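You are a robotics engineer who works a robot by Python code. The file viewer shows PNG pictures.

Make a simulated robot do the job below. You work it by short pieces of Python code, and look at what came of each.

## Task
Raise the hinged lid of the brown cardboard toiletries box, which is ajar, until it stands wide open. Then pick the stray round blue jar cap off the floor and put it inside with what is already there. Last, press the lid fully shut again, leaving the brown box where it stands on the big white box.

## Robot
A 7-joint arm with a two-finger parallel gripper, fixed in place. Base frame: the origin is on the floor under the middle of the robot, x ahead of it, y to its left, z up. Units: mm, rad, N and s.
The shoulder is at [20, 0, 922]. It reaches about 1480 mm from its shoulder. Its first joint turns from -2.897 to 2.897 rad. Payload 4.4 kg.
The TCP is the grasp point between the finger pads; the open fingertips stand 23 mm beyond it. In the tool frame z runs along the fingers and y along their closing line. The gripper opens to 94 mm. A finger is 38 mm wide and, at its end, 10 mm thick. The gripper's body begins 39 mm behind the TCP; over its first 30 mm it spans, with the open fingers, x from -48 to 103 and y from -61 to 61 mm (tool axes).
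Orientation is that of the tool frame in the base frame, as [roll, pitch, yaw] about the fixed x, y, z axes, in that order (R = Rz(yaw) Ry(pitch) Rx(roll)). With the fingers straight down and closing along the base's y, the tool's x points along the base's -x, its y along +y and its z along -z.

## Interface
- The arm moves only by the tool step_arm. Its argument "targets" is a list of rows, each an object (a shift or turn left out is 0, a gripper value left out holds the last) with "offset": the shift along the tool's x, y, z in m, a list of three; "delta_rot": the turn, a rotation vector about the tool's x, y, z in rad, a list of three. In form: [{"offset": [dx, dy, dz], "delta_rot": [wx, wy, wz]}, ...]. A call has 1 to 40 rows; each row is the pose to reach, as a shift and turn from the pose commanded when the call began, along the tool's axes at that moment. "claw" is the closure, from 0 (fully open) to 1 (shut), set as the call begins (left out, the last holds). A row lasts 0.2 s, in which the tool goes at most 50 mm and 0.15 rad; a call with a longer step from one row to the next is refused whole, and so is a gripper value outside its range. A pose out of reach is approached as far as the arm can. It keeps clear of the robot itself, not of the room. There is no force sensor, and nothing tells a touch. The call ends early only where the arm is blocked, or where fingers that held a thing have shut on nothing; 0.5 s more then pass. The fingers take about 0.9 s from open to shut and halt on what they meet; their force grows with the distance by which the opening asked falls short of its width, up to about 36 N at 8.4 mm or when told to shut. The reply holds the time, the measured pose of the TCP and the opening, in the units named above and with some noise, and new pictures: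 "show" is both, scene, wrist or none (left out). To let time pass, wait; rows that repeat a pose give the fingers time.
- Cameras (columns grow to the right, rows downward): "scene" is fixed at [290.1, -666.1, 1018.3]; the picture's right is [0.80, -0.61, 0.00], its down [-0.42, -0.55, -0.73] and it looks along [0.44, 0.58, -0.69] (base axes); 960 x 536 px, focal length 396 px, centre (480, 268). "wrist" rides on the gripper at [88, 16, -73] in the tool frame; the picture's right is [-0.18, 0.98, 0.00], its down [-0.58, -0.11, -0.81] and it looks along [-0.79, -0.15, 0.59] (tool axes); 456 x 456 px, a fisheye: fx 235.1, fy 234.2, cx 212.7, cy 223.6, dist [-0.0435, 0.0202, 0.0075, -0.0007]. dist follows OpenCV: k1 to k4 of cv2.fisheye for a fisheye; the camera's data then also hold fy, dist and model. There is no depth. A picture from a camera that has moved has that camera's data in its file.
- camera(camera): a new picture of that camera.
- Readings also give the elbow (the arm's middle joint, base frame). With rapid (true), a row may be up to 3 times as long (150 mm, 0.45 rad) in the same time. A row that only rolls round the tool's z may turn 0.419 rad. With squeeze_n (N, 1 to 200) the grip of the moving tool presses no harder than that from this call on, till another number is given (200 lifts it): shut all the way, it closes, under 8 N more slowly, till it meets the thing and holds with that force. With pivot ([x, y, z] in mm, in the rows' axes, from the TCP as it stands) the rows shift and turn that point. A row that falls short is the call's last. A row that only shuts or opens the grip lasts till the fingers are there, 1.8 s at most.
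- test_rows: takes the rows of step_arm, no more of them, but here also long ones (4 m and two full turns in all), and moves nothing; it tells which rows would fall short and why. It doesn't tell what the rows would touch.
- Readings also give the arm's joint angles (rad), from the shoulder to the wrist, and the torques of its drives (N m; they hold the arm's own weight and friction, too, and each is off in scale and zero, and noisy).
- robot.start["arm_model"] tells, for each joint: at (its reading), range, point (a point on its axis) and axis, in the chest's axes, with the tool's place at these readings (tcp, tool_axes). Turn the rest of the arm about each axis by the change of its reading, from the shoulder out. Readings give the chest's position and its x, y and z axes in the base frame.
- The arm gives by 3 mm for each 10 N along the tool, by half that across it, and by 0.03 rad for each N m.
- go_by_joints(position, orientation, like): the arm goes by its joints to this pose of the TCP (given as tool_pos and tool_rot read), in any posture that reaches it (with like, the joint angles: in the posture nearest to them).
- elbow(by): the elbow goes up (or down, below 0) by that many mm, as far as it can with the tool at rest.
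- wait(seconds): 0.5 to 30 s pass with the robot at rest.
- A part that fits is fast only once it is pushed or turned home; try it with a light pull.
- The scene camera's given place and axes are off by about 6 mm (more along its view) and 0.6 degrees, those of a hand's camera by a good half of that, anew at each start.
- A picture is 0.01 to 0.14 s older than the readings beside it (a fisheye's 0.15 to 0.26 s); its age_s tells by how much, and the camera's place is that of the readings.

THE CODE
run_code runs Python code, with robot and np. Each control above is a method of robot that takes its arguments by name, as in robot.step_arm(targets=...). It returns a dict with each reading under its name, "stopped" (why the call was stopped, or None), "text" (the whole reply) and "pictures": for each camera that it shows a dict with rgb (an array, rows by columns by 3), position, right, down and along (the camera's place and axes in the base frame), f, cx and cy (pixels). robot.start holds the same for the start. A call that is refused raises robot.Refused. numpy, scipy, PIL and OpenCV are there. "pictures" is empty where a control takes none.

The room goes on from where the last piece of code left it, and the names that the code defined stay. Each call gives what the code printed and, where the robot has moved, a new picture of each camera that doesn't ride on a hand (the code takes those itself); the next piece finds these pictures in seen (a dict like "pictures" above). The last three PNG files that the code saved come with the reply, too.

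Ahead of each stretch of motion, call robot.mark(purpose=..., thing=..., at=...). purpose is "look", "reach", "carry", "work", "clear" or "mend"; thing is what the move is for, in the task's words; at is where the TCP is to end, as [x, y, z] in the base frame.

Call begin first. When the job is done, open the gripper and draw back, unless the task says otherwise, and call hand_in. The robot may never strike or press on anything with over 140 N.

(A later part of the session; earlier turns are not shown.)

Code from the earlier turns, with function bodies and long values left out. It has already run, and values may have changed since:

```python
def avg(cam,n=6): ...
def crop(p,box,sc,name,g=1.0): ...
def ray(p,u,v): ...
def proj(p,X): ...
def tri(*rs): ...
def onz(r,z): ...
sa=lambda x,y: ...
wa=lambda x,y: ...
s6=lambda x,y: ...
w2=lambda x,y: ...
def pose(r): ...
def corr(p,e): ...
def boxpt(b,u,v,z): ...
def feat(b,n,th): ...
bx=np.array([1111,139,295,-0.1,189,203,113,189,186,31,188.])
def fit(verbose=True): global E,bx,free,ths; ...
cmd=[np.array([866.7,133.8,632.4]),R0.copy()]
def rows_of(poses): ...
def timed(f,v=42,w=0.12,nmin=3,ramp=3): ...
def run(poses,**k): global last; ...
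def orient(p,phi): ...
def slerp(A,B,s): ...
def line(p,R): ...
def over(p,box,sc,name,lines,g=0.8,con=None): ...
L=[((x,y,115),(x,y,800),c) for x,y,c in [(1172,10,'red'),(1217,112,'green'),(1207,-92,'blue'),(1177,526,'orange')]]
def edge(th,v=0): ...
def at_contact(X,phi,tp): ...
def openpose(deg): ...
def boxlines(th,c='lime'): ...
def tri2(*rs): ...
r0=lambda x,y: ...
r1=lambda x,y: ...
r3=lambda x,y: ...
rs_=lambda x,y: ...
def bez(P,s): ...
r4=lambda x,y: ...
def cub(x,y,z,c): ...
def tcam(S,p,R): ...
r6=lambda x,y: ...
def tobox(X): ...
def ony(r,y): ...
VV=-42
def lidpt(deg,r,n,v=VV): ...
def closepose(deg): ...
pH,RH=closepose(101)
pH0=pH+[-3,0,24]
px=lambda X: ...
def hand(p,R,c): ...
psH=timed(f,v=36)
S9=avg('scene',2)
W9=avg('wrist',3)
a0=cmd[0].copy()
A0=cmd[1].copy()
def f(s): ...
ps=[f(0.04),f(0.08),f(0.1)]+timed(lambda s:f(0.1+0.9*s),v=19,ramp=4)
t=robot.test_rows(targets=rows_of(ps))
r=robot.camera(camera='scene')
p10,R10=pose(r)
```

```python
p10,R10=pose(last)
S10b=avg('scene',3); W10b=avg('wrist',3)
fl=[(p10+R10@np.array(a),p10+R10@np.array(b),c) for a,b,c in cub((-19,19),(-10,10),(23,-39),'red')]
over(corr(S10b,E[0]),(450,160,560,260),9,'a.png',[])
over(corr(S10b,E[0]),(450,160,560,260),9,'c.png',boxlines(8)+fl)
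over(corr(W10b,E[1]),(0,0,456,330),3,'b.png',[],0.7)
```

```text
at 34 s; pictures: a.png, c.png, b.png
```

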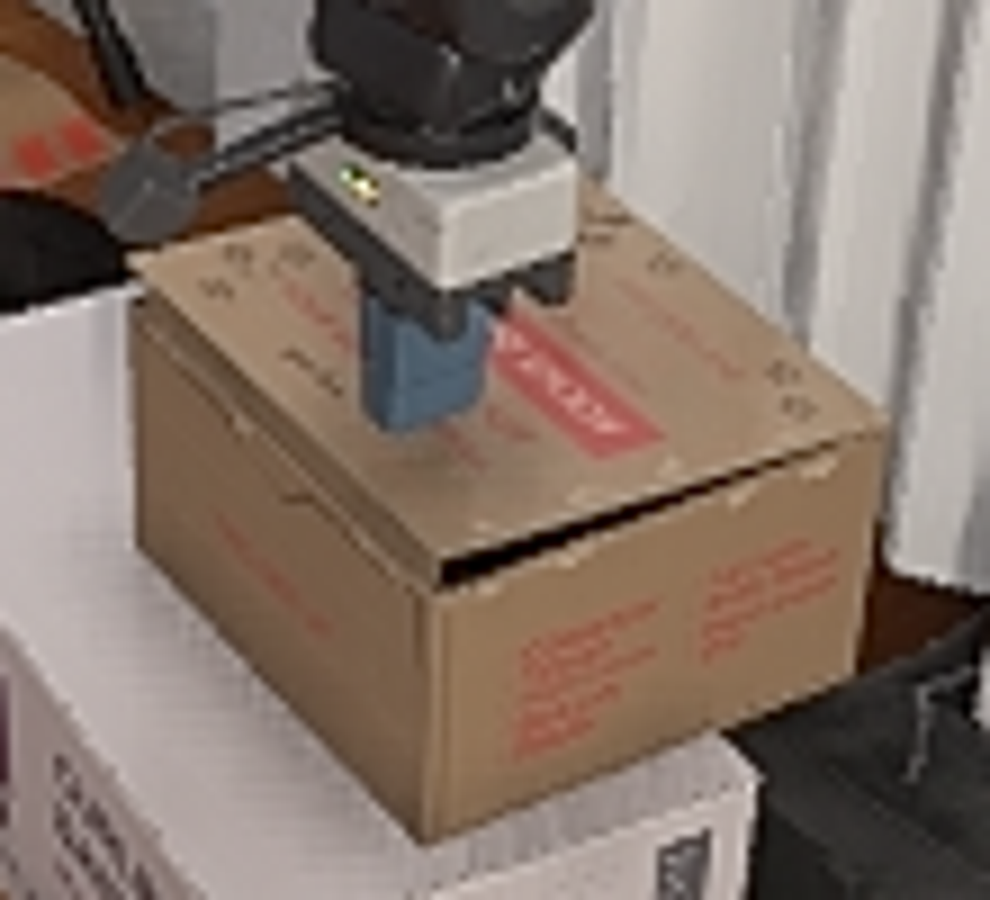

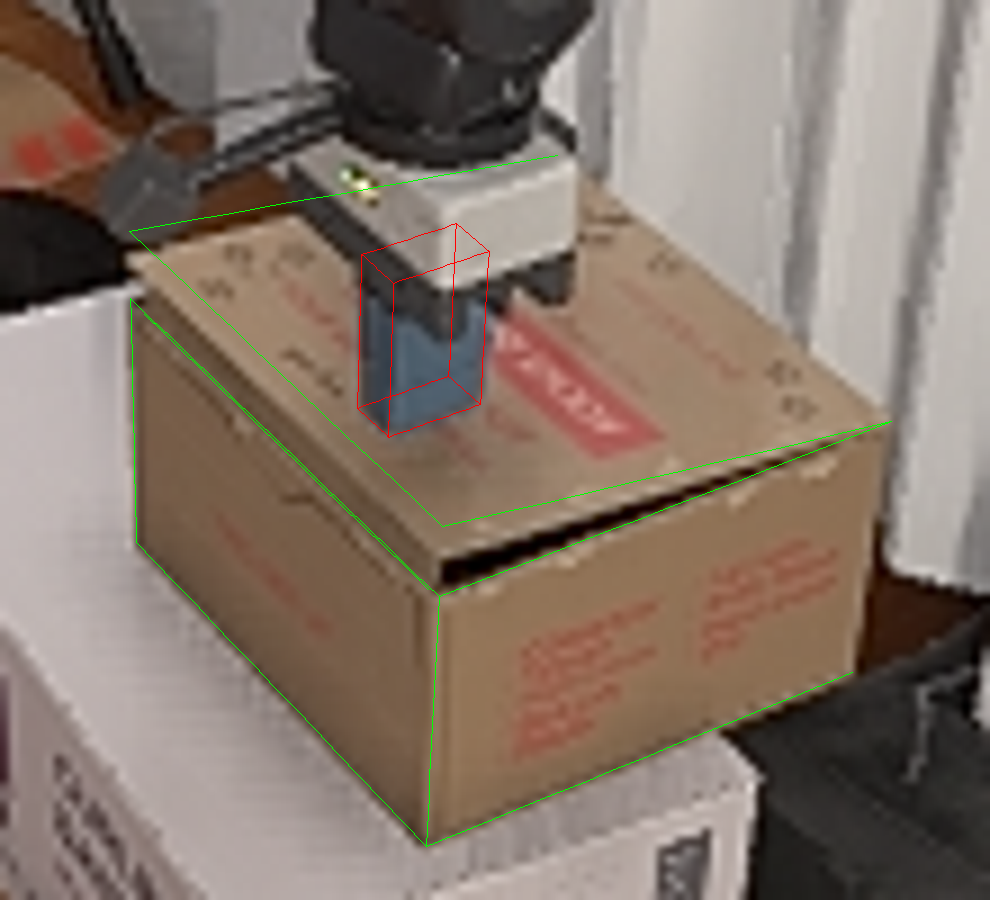

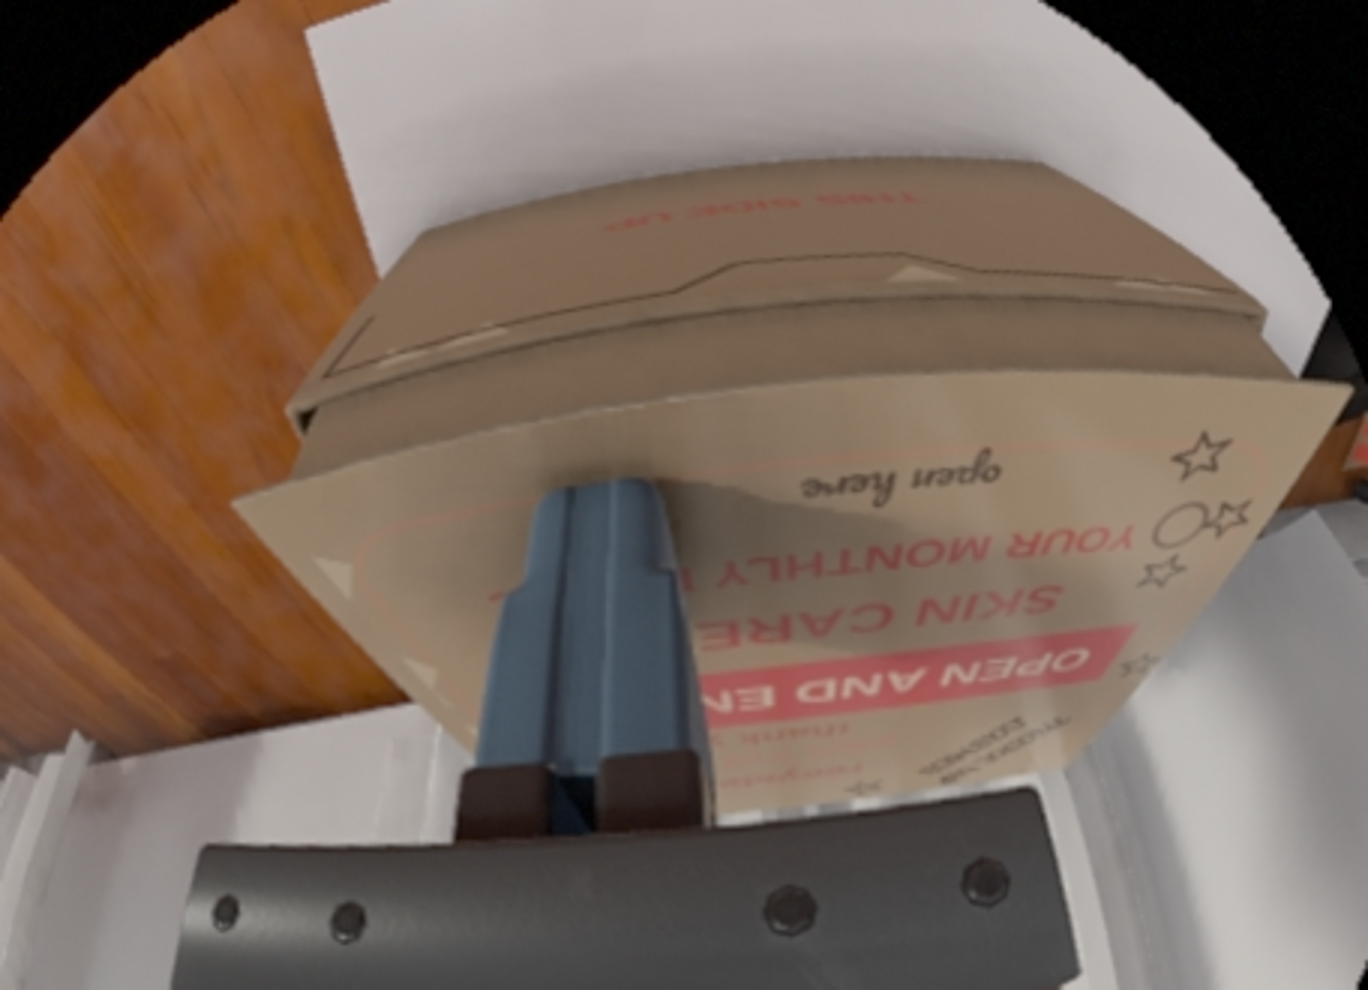

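```python
pP,RP=closepose(0); pP=pP-[0,0,3]
robot.mark(purpose='work',thing='lid of the brown cardboard box',at=[float(a) for a in pP])
run(timed(line(pP,RP),v=8,ramp=3)); print(pP)
S11=avg('scene',2); W11=avg('wrist',3)
over(corr(S11,E[0]),(450,160,560,260),9,'a.png',[])
over(corr(W11,E[1]),(0,0,456,330),3,'b.png',[],0.7)
```

```text
n 6 stopped None t 35.7 pos [960.8 115.4 298.5] err [1.7 0.3 3.5] [ 0.    -0.002 -0.003] open 0.0 
 q [-0.122, 1.154, 0.37, 1.201, 0.0, 0.419, 0.229] tq [-4.58, -68.59, -38.42, -14.91, 0.22, -0.68, 0.19]
[959.06  115.092 295.01 ]
at 36 s; pictures: scene, a.png, b.png
```

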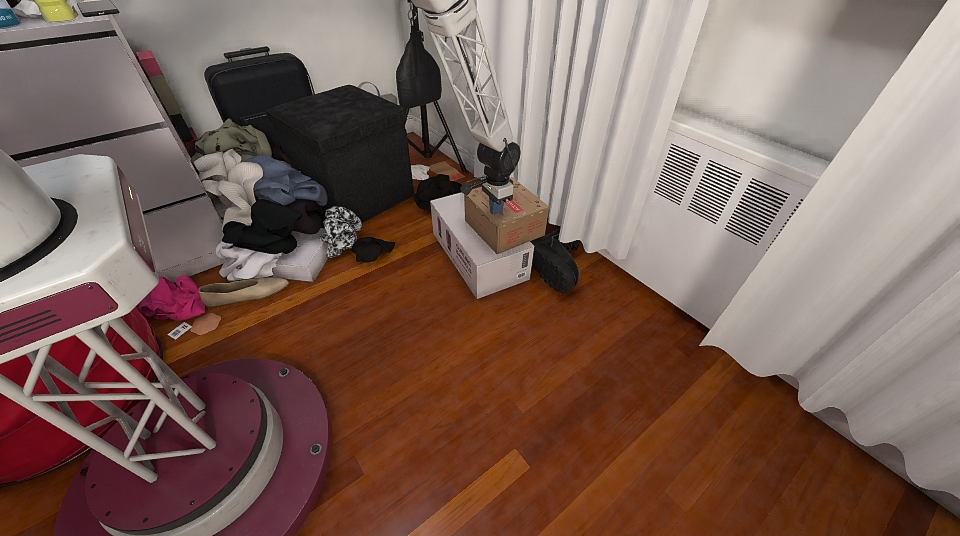

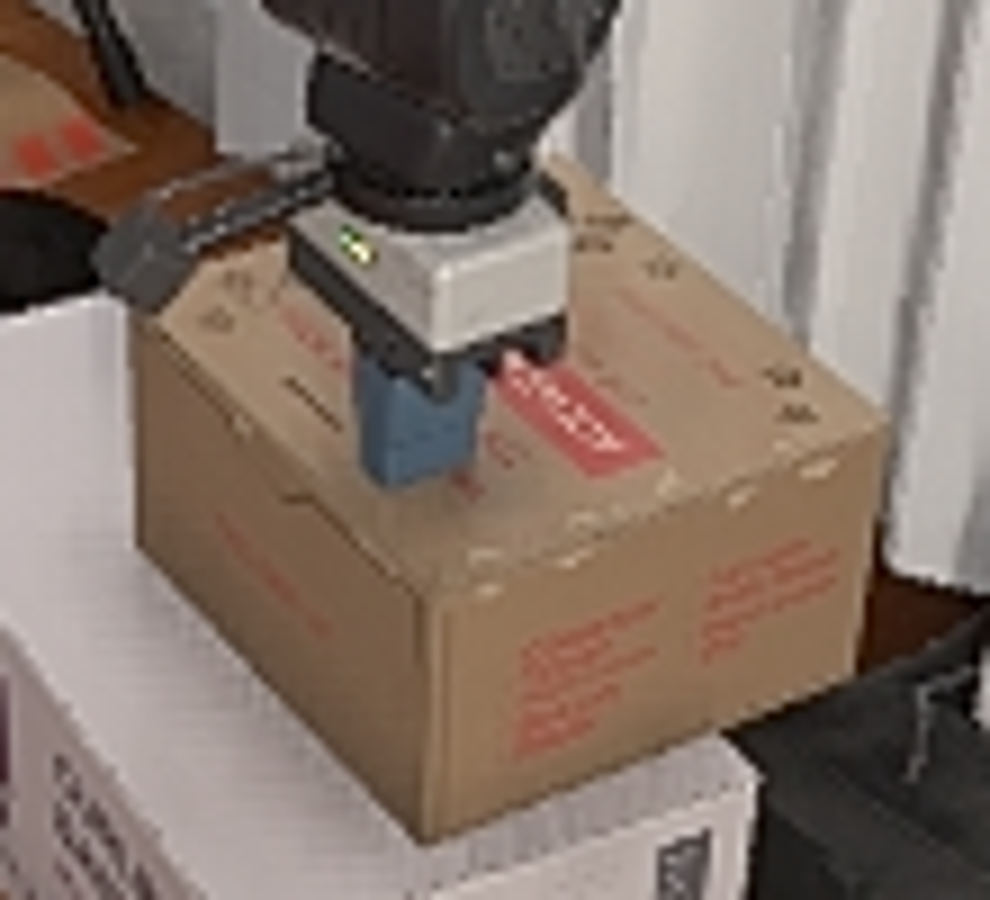

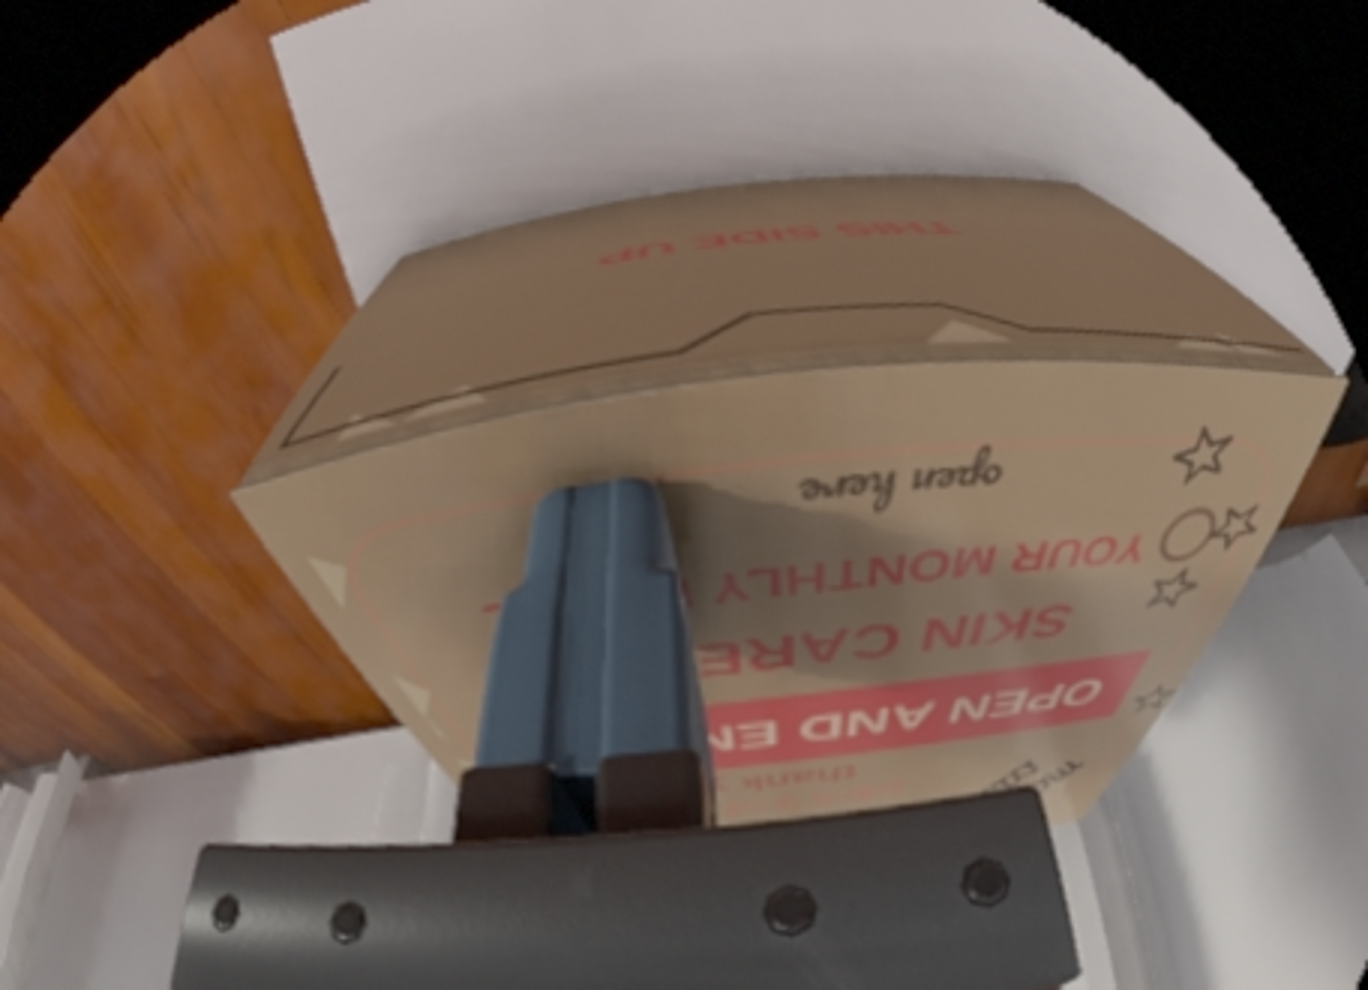

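```python
a0=cmd[0].copy(); pZ=a0+[-85,5,200]; RZ=cmd[1].copy()
robot.mark(purpose='clear',thing='lid of the brown cardboard box',at=[float(a) for a in pZ])
run(timed(lambda s:(bez([a0,a0+[0,0,110],pZ],s),RZ),v=44,ramp=2),claw=0.0)
S12=avg('scene',3); W12=avg('wrist',3)
over(corr(S12,E[0]),(450,160,560,260),9,'a.png',[])
over(corr(W12,E[1]),(0,0,456,330),3,'b.png',boxlines(0)[:-1],0.7)
```

```text
n 7 stopped None t 37.6 pos [871.7 120.2 494.4] err [-2.4  0.1 -0.6] [ 0.    -0.004 -0.003] open 93.9 
 q [-0.141, 0.789, 0.438, 1.518, -0.003, 0.394, 0.25] tq [-3.51, -68.07, -41.52, -14.45, 0.15, 0.35, 0.43]
at 38 s; pictures: scene, a.png, b.png
```

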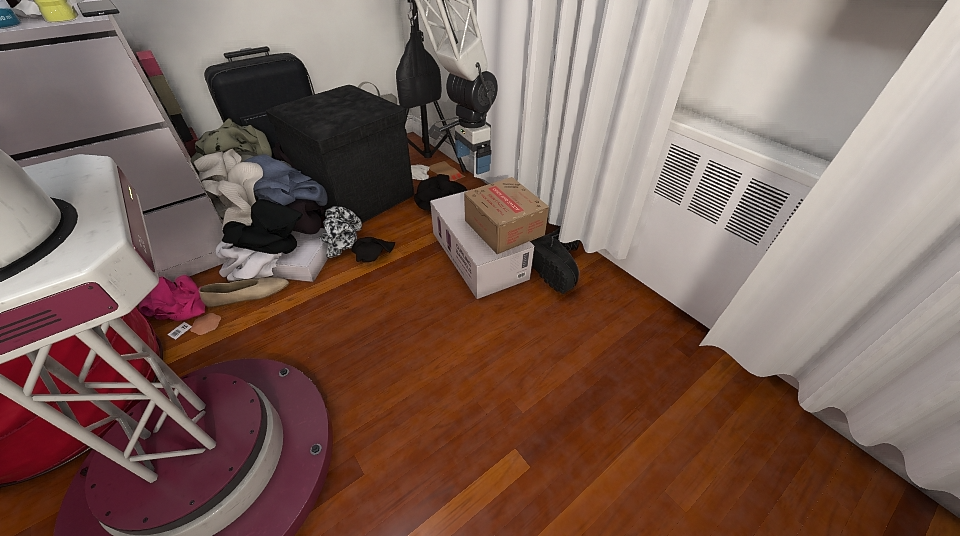

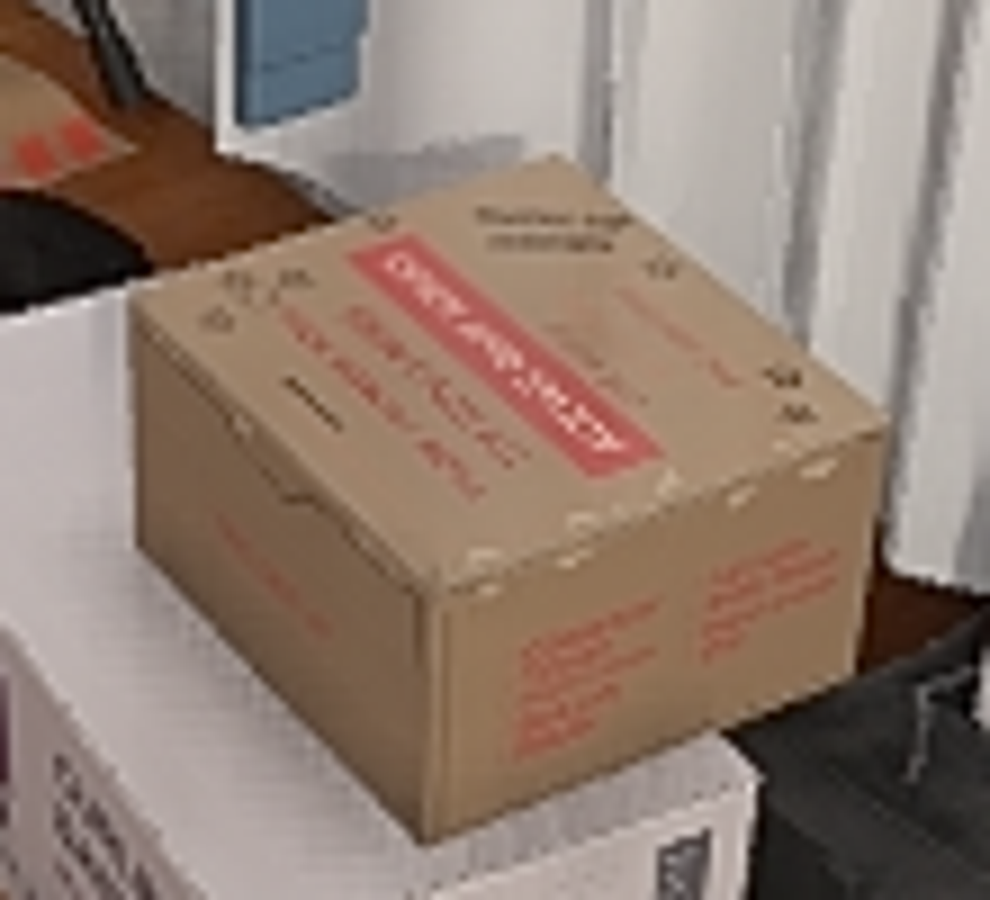

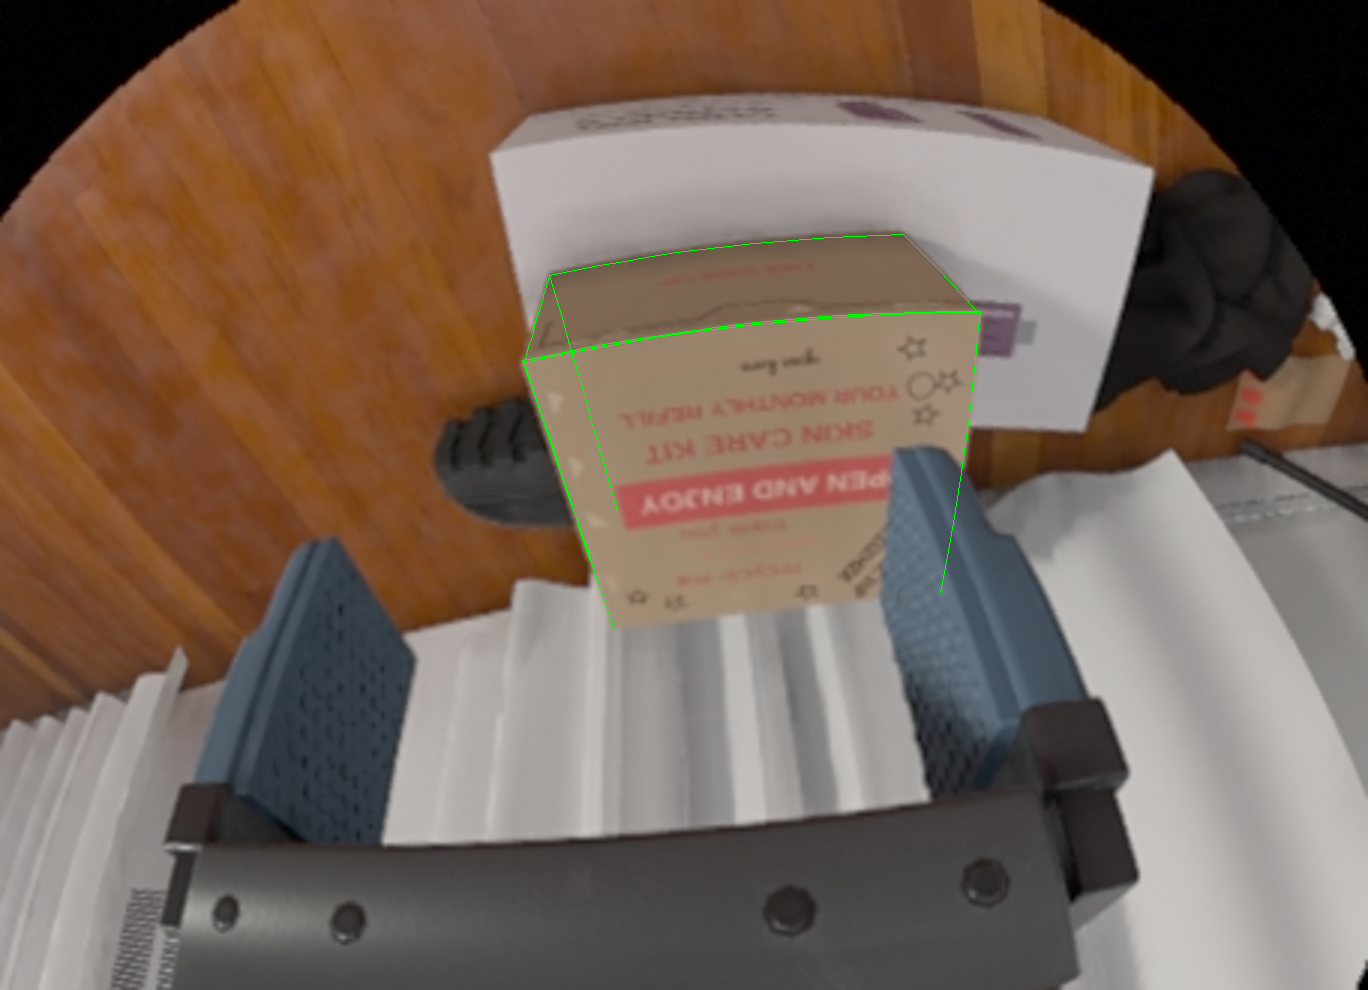

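Request:
hand_in()

```text
Handed in.
```

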